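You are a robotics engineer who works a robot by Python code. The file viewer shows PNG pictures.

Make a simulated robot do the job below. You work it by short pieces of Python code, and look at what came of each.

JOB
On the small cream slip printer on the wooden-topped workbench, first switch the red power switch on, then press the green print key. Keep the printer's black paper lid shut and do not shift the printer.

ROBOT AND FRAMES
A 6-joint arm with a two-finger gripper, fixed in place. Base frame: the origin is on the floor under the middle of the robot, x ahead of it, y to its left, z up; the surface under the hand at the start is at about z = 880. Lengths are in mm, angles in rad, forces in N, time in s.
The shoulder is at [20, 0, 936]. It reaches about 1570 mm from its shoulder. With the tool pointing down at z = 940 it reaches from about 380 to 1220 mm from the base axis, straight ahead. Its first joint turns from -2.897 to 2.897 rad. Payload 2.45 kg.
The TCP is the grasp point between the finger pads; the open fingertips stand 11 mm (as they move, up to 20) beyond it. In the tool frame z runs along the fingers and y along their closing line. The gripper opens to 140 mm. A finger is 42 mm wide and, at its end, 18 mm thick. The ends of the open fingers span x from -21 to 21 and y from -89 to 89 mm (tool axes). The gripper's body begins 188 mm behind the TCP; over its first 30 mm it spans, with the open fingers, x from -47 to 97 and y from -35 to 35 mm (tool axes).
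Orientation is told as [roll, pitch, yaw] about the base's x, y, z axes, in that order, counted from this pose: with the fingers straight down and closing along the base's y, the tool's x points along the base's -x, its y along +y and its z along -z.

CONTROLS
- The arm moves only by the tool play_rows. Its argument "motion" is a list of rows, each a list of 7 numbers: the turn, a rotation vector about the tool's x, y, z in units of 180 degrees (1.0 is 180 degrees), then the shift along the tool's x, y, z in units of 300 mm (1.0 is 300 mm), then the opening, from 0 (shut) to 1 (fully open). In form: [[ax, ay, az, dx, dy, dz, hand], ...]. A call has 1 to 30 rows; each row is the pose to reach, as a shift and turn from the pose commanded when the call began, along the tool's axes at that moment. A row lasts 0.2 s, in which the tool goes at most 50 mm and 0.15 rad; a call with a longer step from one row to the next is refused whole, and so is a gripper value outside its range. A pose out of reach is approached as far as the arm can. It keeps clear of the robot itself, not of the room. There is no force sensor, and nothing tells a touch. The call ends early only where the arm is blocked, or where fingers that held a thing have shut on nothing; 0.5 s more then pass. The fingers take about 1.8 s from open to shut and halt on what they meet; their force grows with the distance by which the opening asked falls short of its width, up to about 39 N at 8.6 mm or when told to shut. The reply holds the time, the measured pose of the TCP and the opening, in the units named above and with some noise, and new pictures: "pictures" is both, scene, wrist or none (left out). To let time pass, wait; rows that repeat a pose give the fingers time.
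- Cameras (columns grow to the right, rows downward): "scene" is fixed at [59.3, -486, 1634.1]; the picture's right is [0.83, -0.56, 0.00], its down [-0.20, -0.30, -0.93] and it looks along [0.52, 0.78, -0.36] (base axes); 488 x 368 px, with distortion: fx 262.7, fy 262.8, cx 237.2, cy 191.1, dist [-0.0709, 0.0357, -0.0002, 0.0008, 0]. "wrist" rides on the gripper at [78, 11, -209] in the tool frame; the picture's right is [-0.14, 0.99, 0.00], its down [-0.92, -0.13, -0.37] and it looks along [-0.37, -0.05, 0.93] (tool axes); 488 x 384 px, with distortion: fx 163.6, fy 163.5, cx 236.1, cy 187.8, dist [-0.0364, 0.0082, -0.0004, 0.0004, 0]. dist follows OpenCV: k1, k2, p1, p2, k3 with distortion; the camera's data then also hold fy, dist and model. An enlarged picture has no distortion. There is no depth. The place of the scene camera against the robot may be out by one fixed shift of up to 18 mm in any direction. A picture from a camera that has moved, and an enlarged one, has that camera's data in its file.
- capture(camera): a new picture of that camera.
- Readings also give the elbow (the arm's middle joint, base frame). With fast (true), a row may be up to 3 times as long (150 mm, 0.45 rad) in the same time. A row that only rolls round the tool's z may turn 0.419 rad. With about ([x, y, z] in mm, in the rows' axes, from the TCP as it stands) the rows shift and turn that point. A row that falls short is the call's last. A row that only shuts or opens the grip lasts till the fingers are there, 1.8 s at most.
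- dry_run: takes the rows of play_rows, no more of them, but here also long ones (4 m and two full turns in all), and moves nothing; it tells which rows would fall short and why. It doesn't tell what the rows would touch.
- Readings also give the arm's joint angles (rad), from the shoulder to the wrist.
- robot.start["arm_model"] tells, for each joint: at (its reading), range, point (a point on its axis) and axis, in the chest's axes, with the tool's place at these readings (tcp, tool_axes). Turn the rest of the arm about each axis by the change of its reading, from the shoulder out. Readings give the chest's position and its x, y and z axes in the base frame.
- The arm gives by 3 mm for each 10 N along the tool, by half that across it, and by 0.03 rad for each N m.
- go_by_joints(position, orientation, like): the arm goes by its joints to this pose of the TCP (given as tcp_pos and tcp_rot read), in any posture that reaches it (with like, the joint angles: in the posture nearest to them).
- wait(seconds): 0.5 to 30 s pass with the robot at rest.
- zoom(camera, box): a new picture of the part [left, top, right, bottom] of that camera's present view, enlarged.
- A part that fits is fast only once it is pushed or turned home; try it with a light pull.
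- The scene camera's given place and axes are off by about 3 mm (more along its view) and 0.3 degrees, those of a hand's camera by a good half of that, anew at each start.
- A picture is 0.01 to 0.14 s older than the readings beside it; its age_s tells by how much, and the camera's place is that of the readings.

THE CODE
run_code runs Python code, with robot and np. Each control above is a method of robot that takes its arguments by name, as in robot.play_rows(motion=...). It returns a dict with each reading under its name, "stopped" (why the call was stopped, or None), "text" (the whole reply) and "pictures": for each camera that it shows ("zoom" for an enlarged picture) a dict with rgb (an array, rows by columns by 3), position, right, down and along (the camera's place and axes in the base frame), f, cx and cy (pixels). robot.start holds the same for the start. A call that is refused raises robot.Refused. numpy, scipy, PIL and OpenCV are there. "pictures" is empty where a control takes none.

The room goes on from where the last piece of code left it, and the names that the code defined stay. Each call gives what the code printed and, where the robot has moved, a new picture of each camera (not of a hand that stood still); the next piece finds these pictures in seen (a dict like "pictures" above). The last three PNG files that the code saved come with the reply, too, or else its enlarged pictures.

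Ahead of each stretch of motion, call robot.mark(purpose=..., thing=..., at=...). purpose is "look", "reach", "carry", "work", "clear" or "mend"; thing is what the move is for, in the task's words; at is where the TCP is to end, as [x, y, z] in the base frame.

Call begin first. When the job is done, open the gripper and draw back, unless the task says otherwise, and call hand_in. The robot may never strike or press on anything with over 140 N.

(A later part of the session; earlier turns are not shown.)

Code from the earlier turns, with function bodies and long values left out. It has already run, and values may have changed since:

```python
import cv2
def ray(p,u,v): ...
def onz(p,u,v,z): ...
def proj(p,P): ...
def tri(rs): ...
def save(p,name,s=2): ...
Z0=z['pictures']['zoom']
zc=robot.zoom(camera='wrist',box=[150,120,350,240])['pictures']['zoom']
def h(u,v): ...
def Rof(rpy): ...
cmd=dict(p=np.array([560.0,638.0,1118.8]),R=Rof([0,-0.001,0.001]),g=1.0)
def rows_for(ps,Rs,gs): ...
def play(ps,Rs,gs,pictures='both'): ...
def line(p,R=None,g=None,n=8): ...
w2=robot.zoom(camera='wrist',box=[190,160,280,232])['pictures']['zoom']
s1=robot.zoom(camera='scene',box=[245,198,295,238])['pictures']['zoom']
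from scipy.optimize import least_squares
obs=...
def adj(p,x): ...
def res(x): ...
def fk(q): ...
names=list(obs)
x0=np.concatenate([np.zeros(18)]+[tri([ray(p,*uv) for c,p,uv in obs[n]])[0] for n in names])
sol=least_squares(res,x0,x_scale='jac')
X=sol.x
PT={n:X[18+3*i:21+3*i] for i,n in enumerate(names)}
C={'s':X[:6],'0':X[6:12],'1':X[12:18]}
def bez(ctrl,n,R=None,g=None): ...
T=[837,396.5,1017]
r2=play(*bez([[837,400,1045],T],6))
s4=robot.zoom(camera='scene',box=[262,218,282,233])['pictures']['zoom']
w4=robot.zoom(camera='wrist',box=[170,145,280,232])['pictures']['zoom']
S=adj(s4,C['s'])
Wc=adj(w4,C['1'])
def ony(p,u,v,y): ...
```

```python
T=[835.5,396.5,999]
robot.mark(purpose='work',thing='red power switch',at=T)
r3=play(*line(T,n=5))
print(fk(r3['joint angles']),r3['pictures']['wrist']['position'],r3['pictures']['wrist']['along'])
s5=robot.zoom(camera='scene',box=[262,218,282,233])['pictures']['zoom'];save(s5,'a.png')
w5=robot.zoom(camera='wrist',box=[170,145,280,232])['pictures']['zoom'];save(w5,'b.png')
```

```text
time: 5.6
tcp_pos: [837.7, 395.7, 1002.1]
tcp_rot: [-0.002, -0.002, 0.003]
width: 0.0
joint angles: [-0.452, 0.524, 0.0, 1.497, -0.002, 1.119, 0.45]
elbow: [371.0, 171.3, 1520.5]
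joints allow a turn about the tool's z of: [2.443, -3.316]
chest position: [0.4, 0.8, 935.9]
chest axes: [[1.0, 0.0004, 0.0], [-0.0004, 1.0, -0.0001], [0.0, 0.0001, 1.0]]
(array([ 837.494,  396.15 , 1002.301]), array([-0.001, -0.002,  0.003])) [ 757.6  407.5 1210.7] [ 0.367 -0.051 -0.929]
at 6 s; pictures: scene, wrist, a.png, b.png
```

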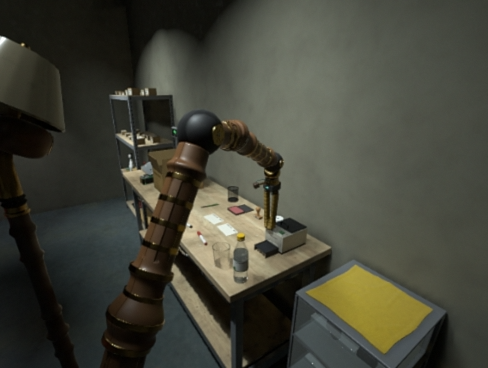

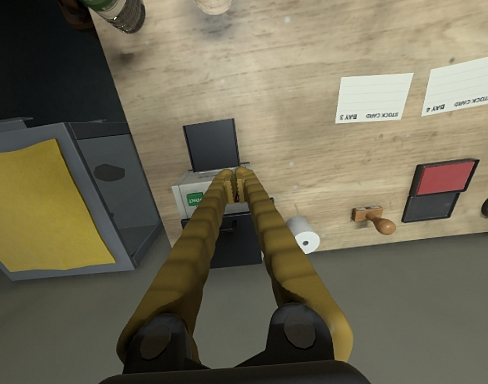

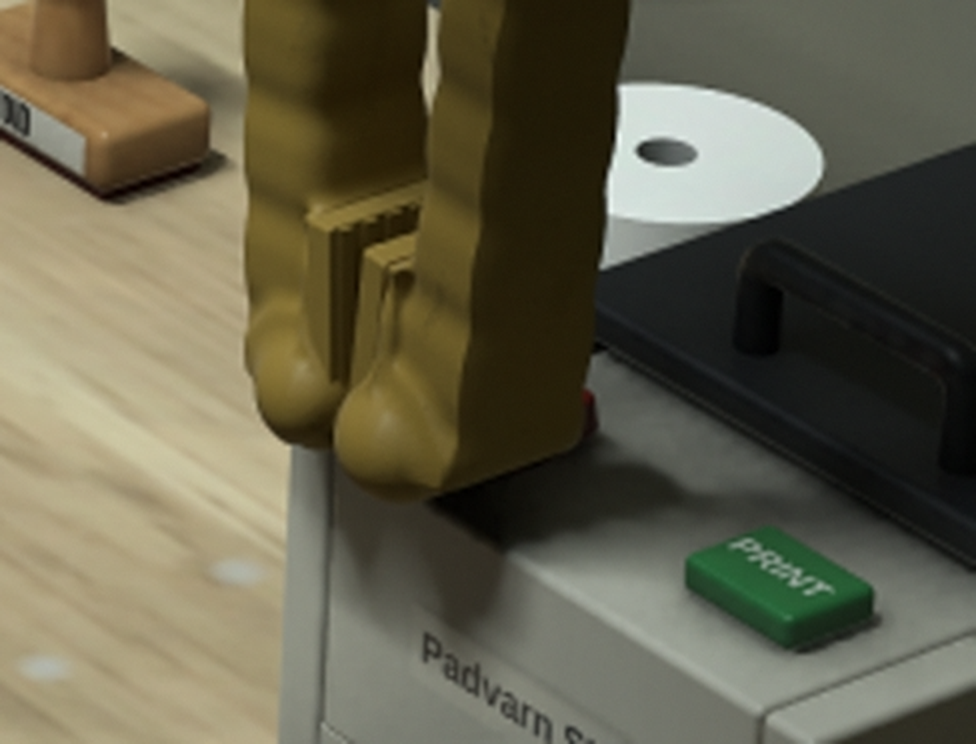

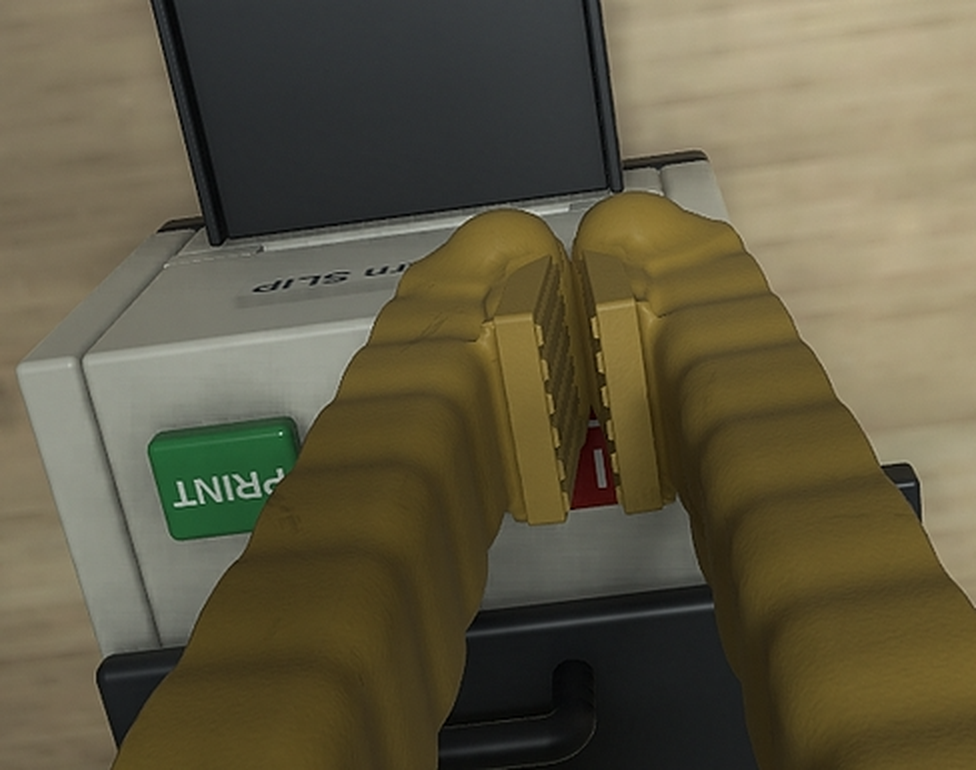

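```python
T=[850,331,1014]
robot.mark(purpose='reach',thing='green print key',at=T)
r4=play(*bez([[835.5,396.5,1030],[850,331,1032],T],7))
print(fk(r4['joint angles']),r4['pictures']['wrist']['position'],r4['pictures']['wrist']['along'])
s6=robot.zoom(camera='scene',box=[267,222,287,237])['pictures']['zoom'];save(s6,'a.png')
w6=robot.zoom(camera='wrist',box=[190,145,300,232])['pictures']['zoom'];save(w6,'b.png')
```

```text
time: 7.3
tcp_pos: [849.2, 331.2, 1012.5]
tcp_rot: [0.0, 0.001, 0.002]
width: 0.0
joint angles: [-0.379, 0.497, 0.0, 1.522, 0.002, 1.124, 0.375]
elbow: [371.4, 141.9, 1524.3]
joints allow a turn about the tool's z of: [2.618, -3.316]
chest position: [0.4, 0.8, 935.9]
chest axes: [[1.0, 0.0004, -0.0001], [-0.0004, 1.0, -0.0001], [0.0001, 0.0001, 1.0]]
(array([ 848.531,  330.46 , 1013.696]), array([0.001, 0.002, 0.003])) [ 769.7  341.8 1221. ] [ 0.364 -0.051 -0.93 ]
at 7 s; pictures: scene, wrist, a.png, b.png
```

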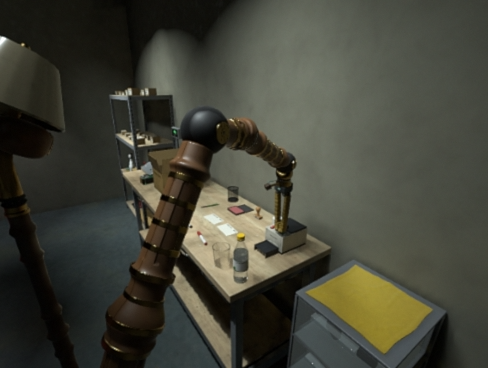

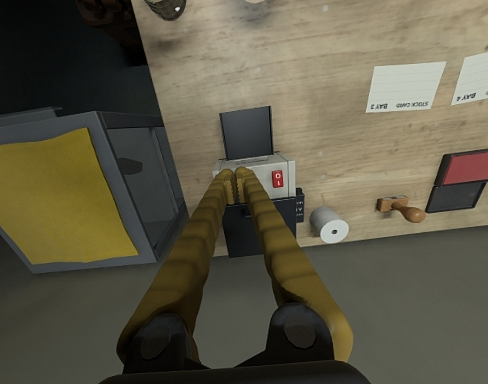

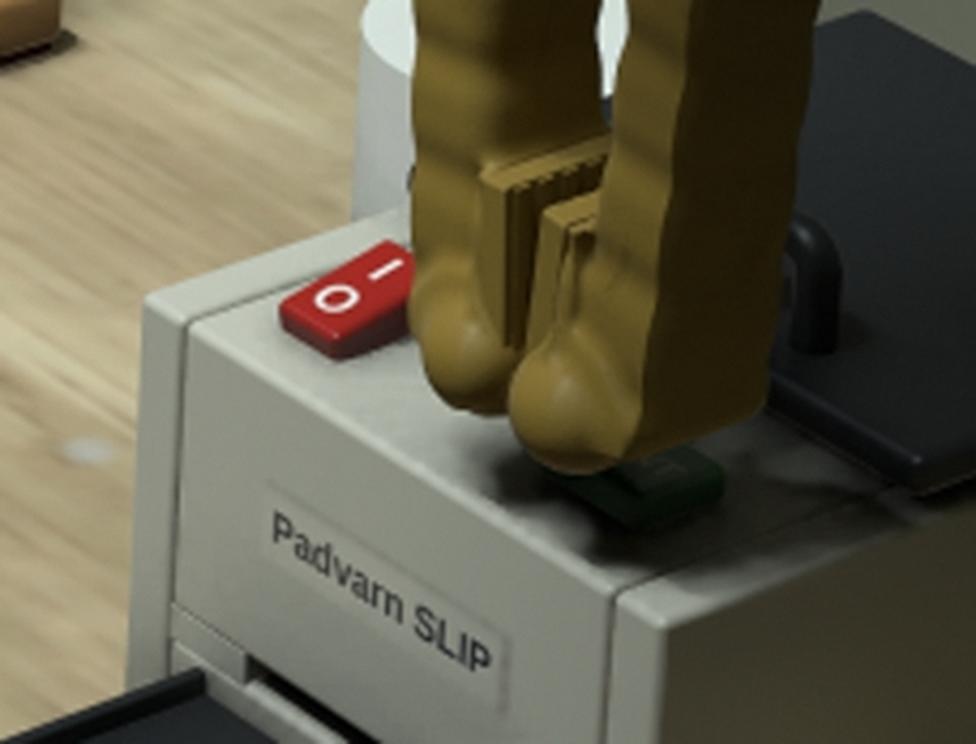

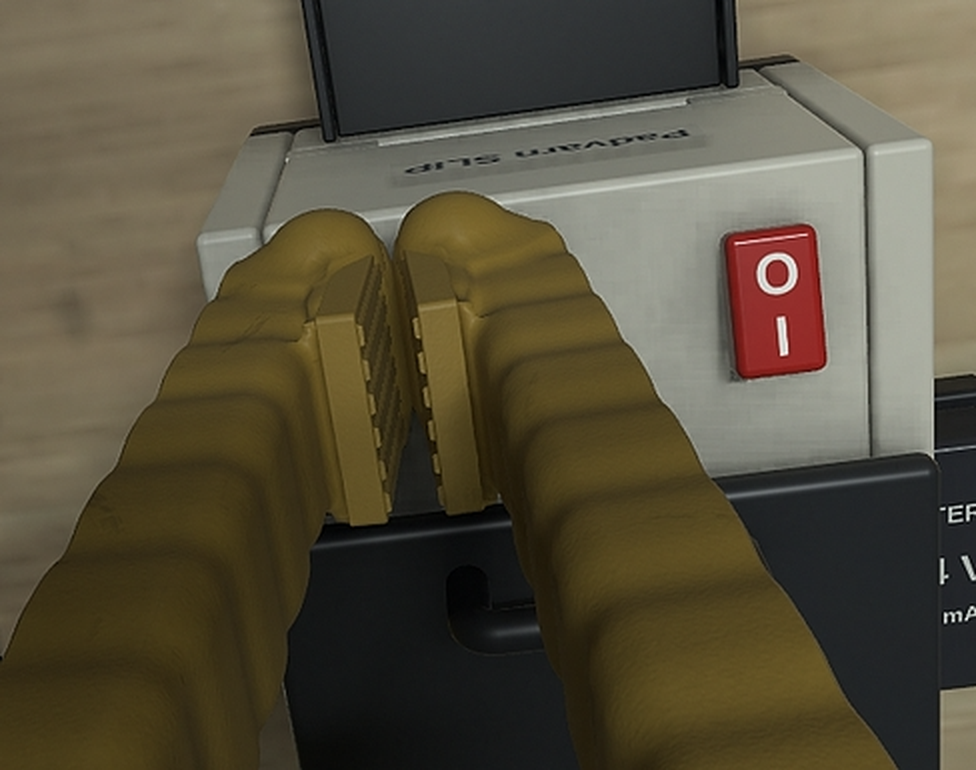

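```python
T=[850.5,331,995]
robot.mark(purpose='work',thing='green print key',at=T)
r5=play(*line(T,n=5))
print(fk(r5['joint angles']),r5['pictures']['wrist']['position'],r5['pictures']['wrist']['along'])
s7=robot.zoom(camera='scene',box=[245,205,325,265])['pictures']['zoom'];save(s7,'a.png')
w7=robot.zoom(camera='wrist',box=[180,110,320,220])['pictures']['zoom'];save(w7,'b.png')
```

```text
time: 8.5
tcp_pos: [851.9, 329.5, 999.8]
tcp_rot: [0.0, -0.003, 0.003]
width: 0.0
joint angles: [-0.379, 0.506, 0.0, 1.532, -0.002, 1.101, 0.377]
elbow: [374.9, 140.3, 1524.3]
joints allow a turn about the tool's z of: [2.618, -3.316]
chest position: [0.3, 0.7, 935.9]
chest axes: [[1.0, 0.0004, 0.0001], [-0.0004, 1.0, 0.0], [-0.0001, 0.0, 1.0]]
(array([ 851.555,  330.429, 1000.51 ]), array([-0.001, -0.003,  0.003])) [ 769.7  341.9 1208.7] [ 0.367 -0.05  -0.929]
at 9 s; pictures: scene, wrist, a.png, b.png
```

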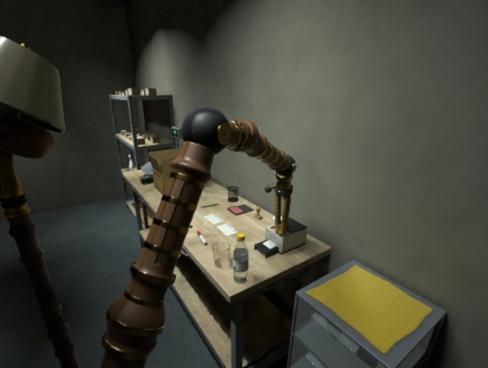

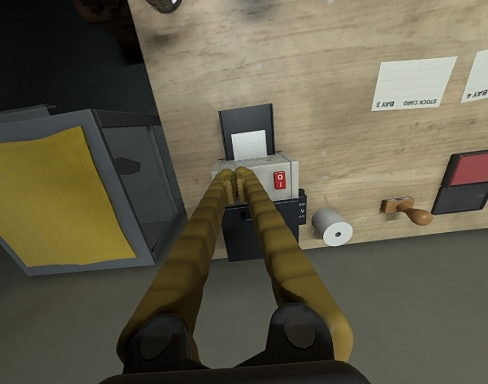

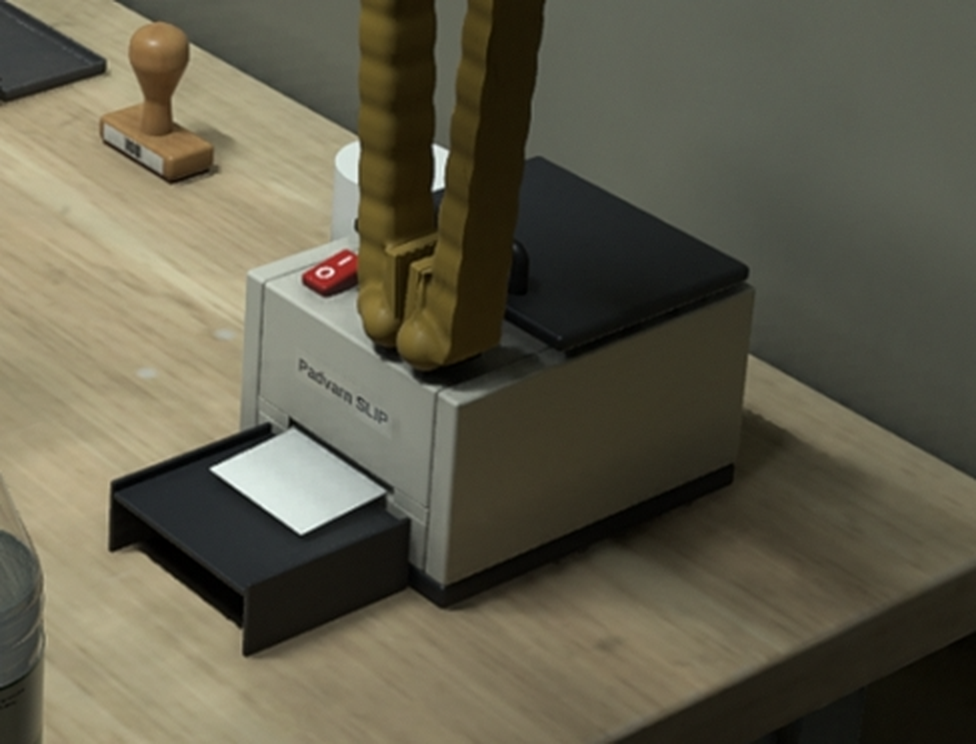

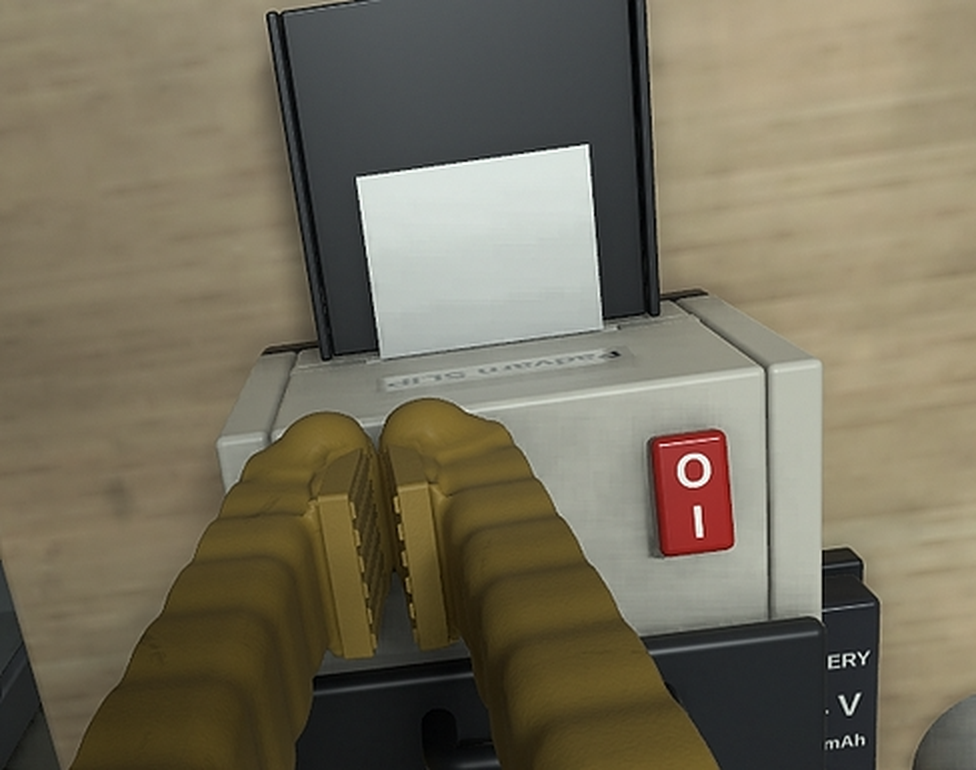

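```python
T=[795,355,1135]
robot.mark(purpose='clear',thing='green print key',at=T)
ps,Rs,gs=bez([[850.5,331,1085],T],9)
gs=[0,0,.2,.4,.6,.8,1,1,1]
r6=play(ps,Rs,gs)
s8=robot.zoom(camera='scene',box=[245,200,325,260])['pictures']['zoom'];save(s8,'a.png')
w8=robot.zoom(camera='wrist',box=[170,125,310,235])['pictures']['zoom'];save(w8,'b.png')
a=cv2.cvtColor(Z0['rgb'],cv2.COLOR_RGB2GRAY).astype(np.float32)[100:340,215:400];b=cv2.cvtColor(s8['rgb'],cv2.COLOR_RGB2GRAY).astype(np.float32)[100:340,215:400]
print('printer shift px',cv2.phaseCorrelate(a,b))
```

```text
time: 10.8
tcp_pos: [796.2, 354.0, 1136.5]
tcp_rot: [0.003, -0.001, 0.003]
width: 120.1
joint angles: [-0.428, 0.391, 0.0, 1.464, 0.003, 1.283, 0.424]
elbow: [302.2, 129.2, 1564.0]
joints allow a turn about the tool's z of: [2.443, -3.316]
chest position: [0.4, 0.8, 935.9]
chest axes: [[1.0, 0.0004, -0.0001], [-0.0004, 1.0, -0.0001], [0.0001, 0.0001, 1.0]]
printer shift px ((0.06776415028423344, 0.03212258156968062), 0.9329639295736949)
at 11 s; pictures: scene, wrist, a.png, b.png
```

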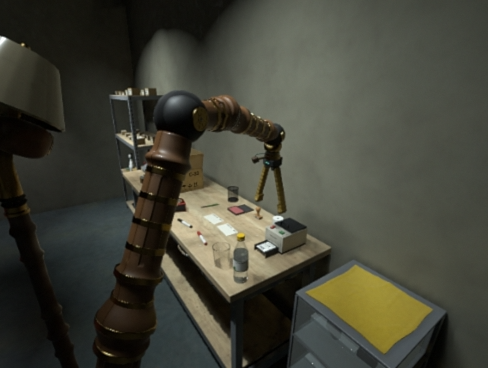

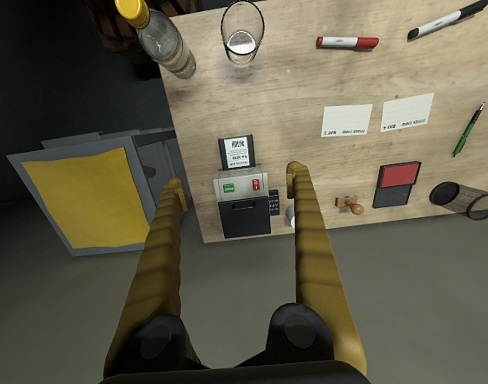

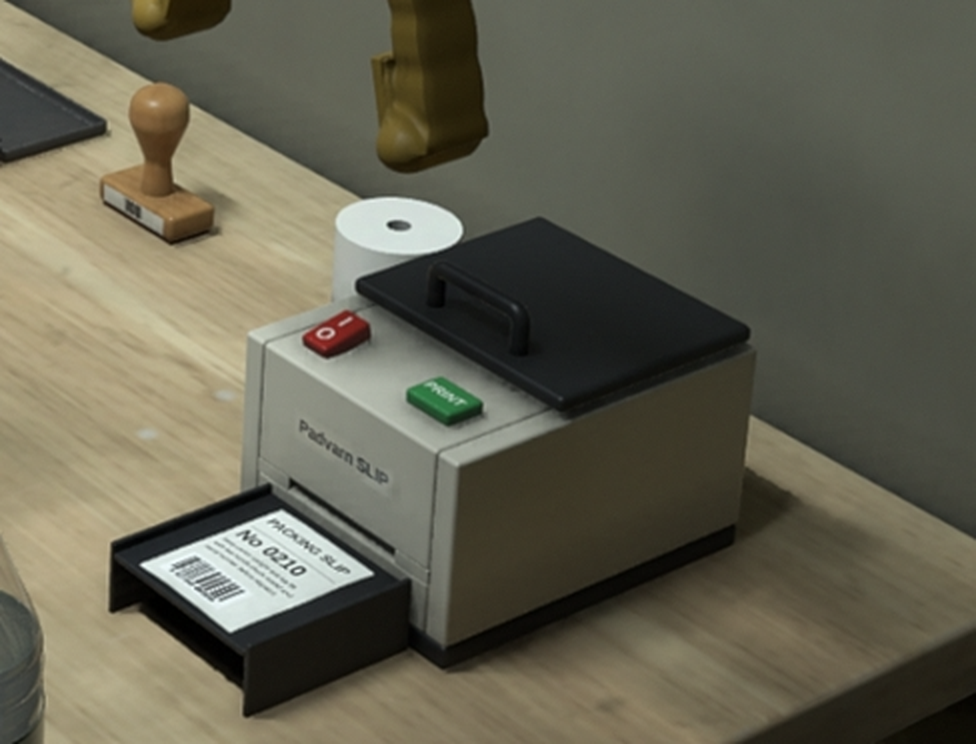

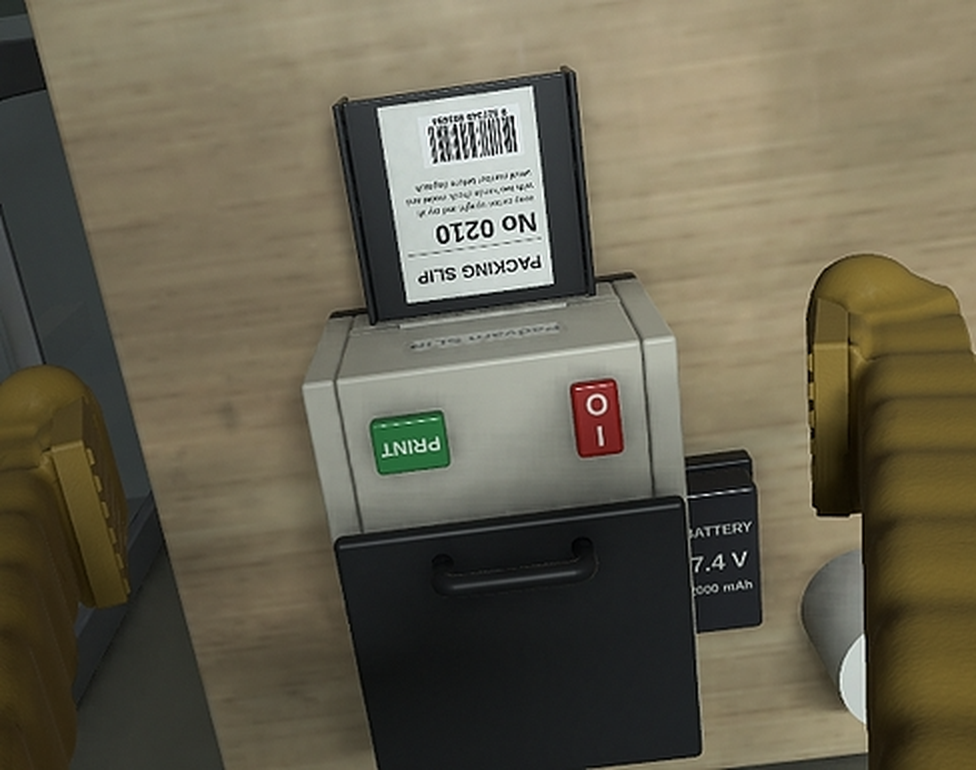

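Request:
hand_in()

```text
Handed in.
```

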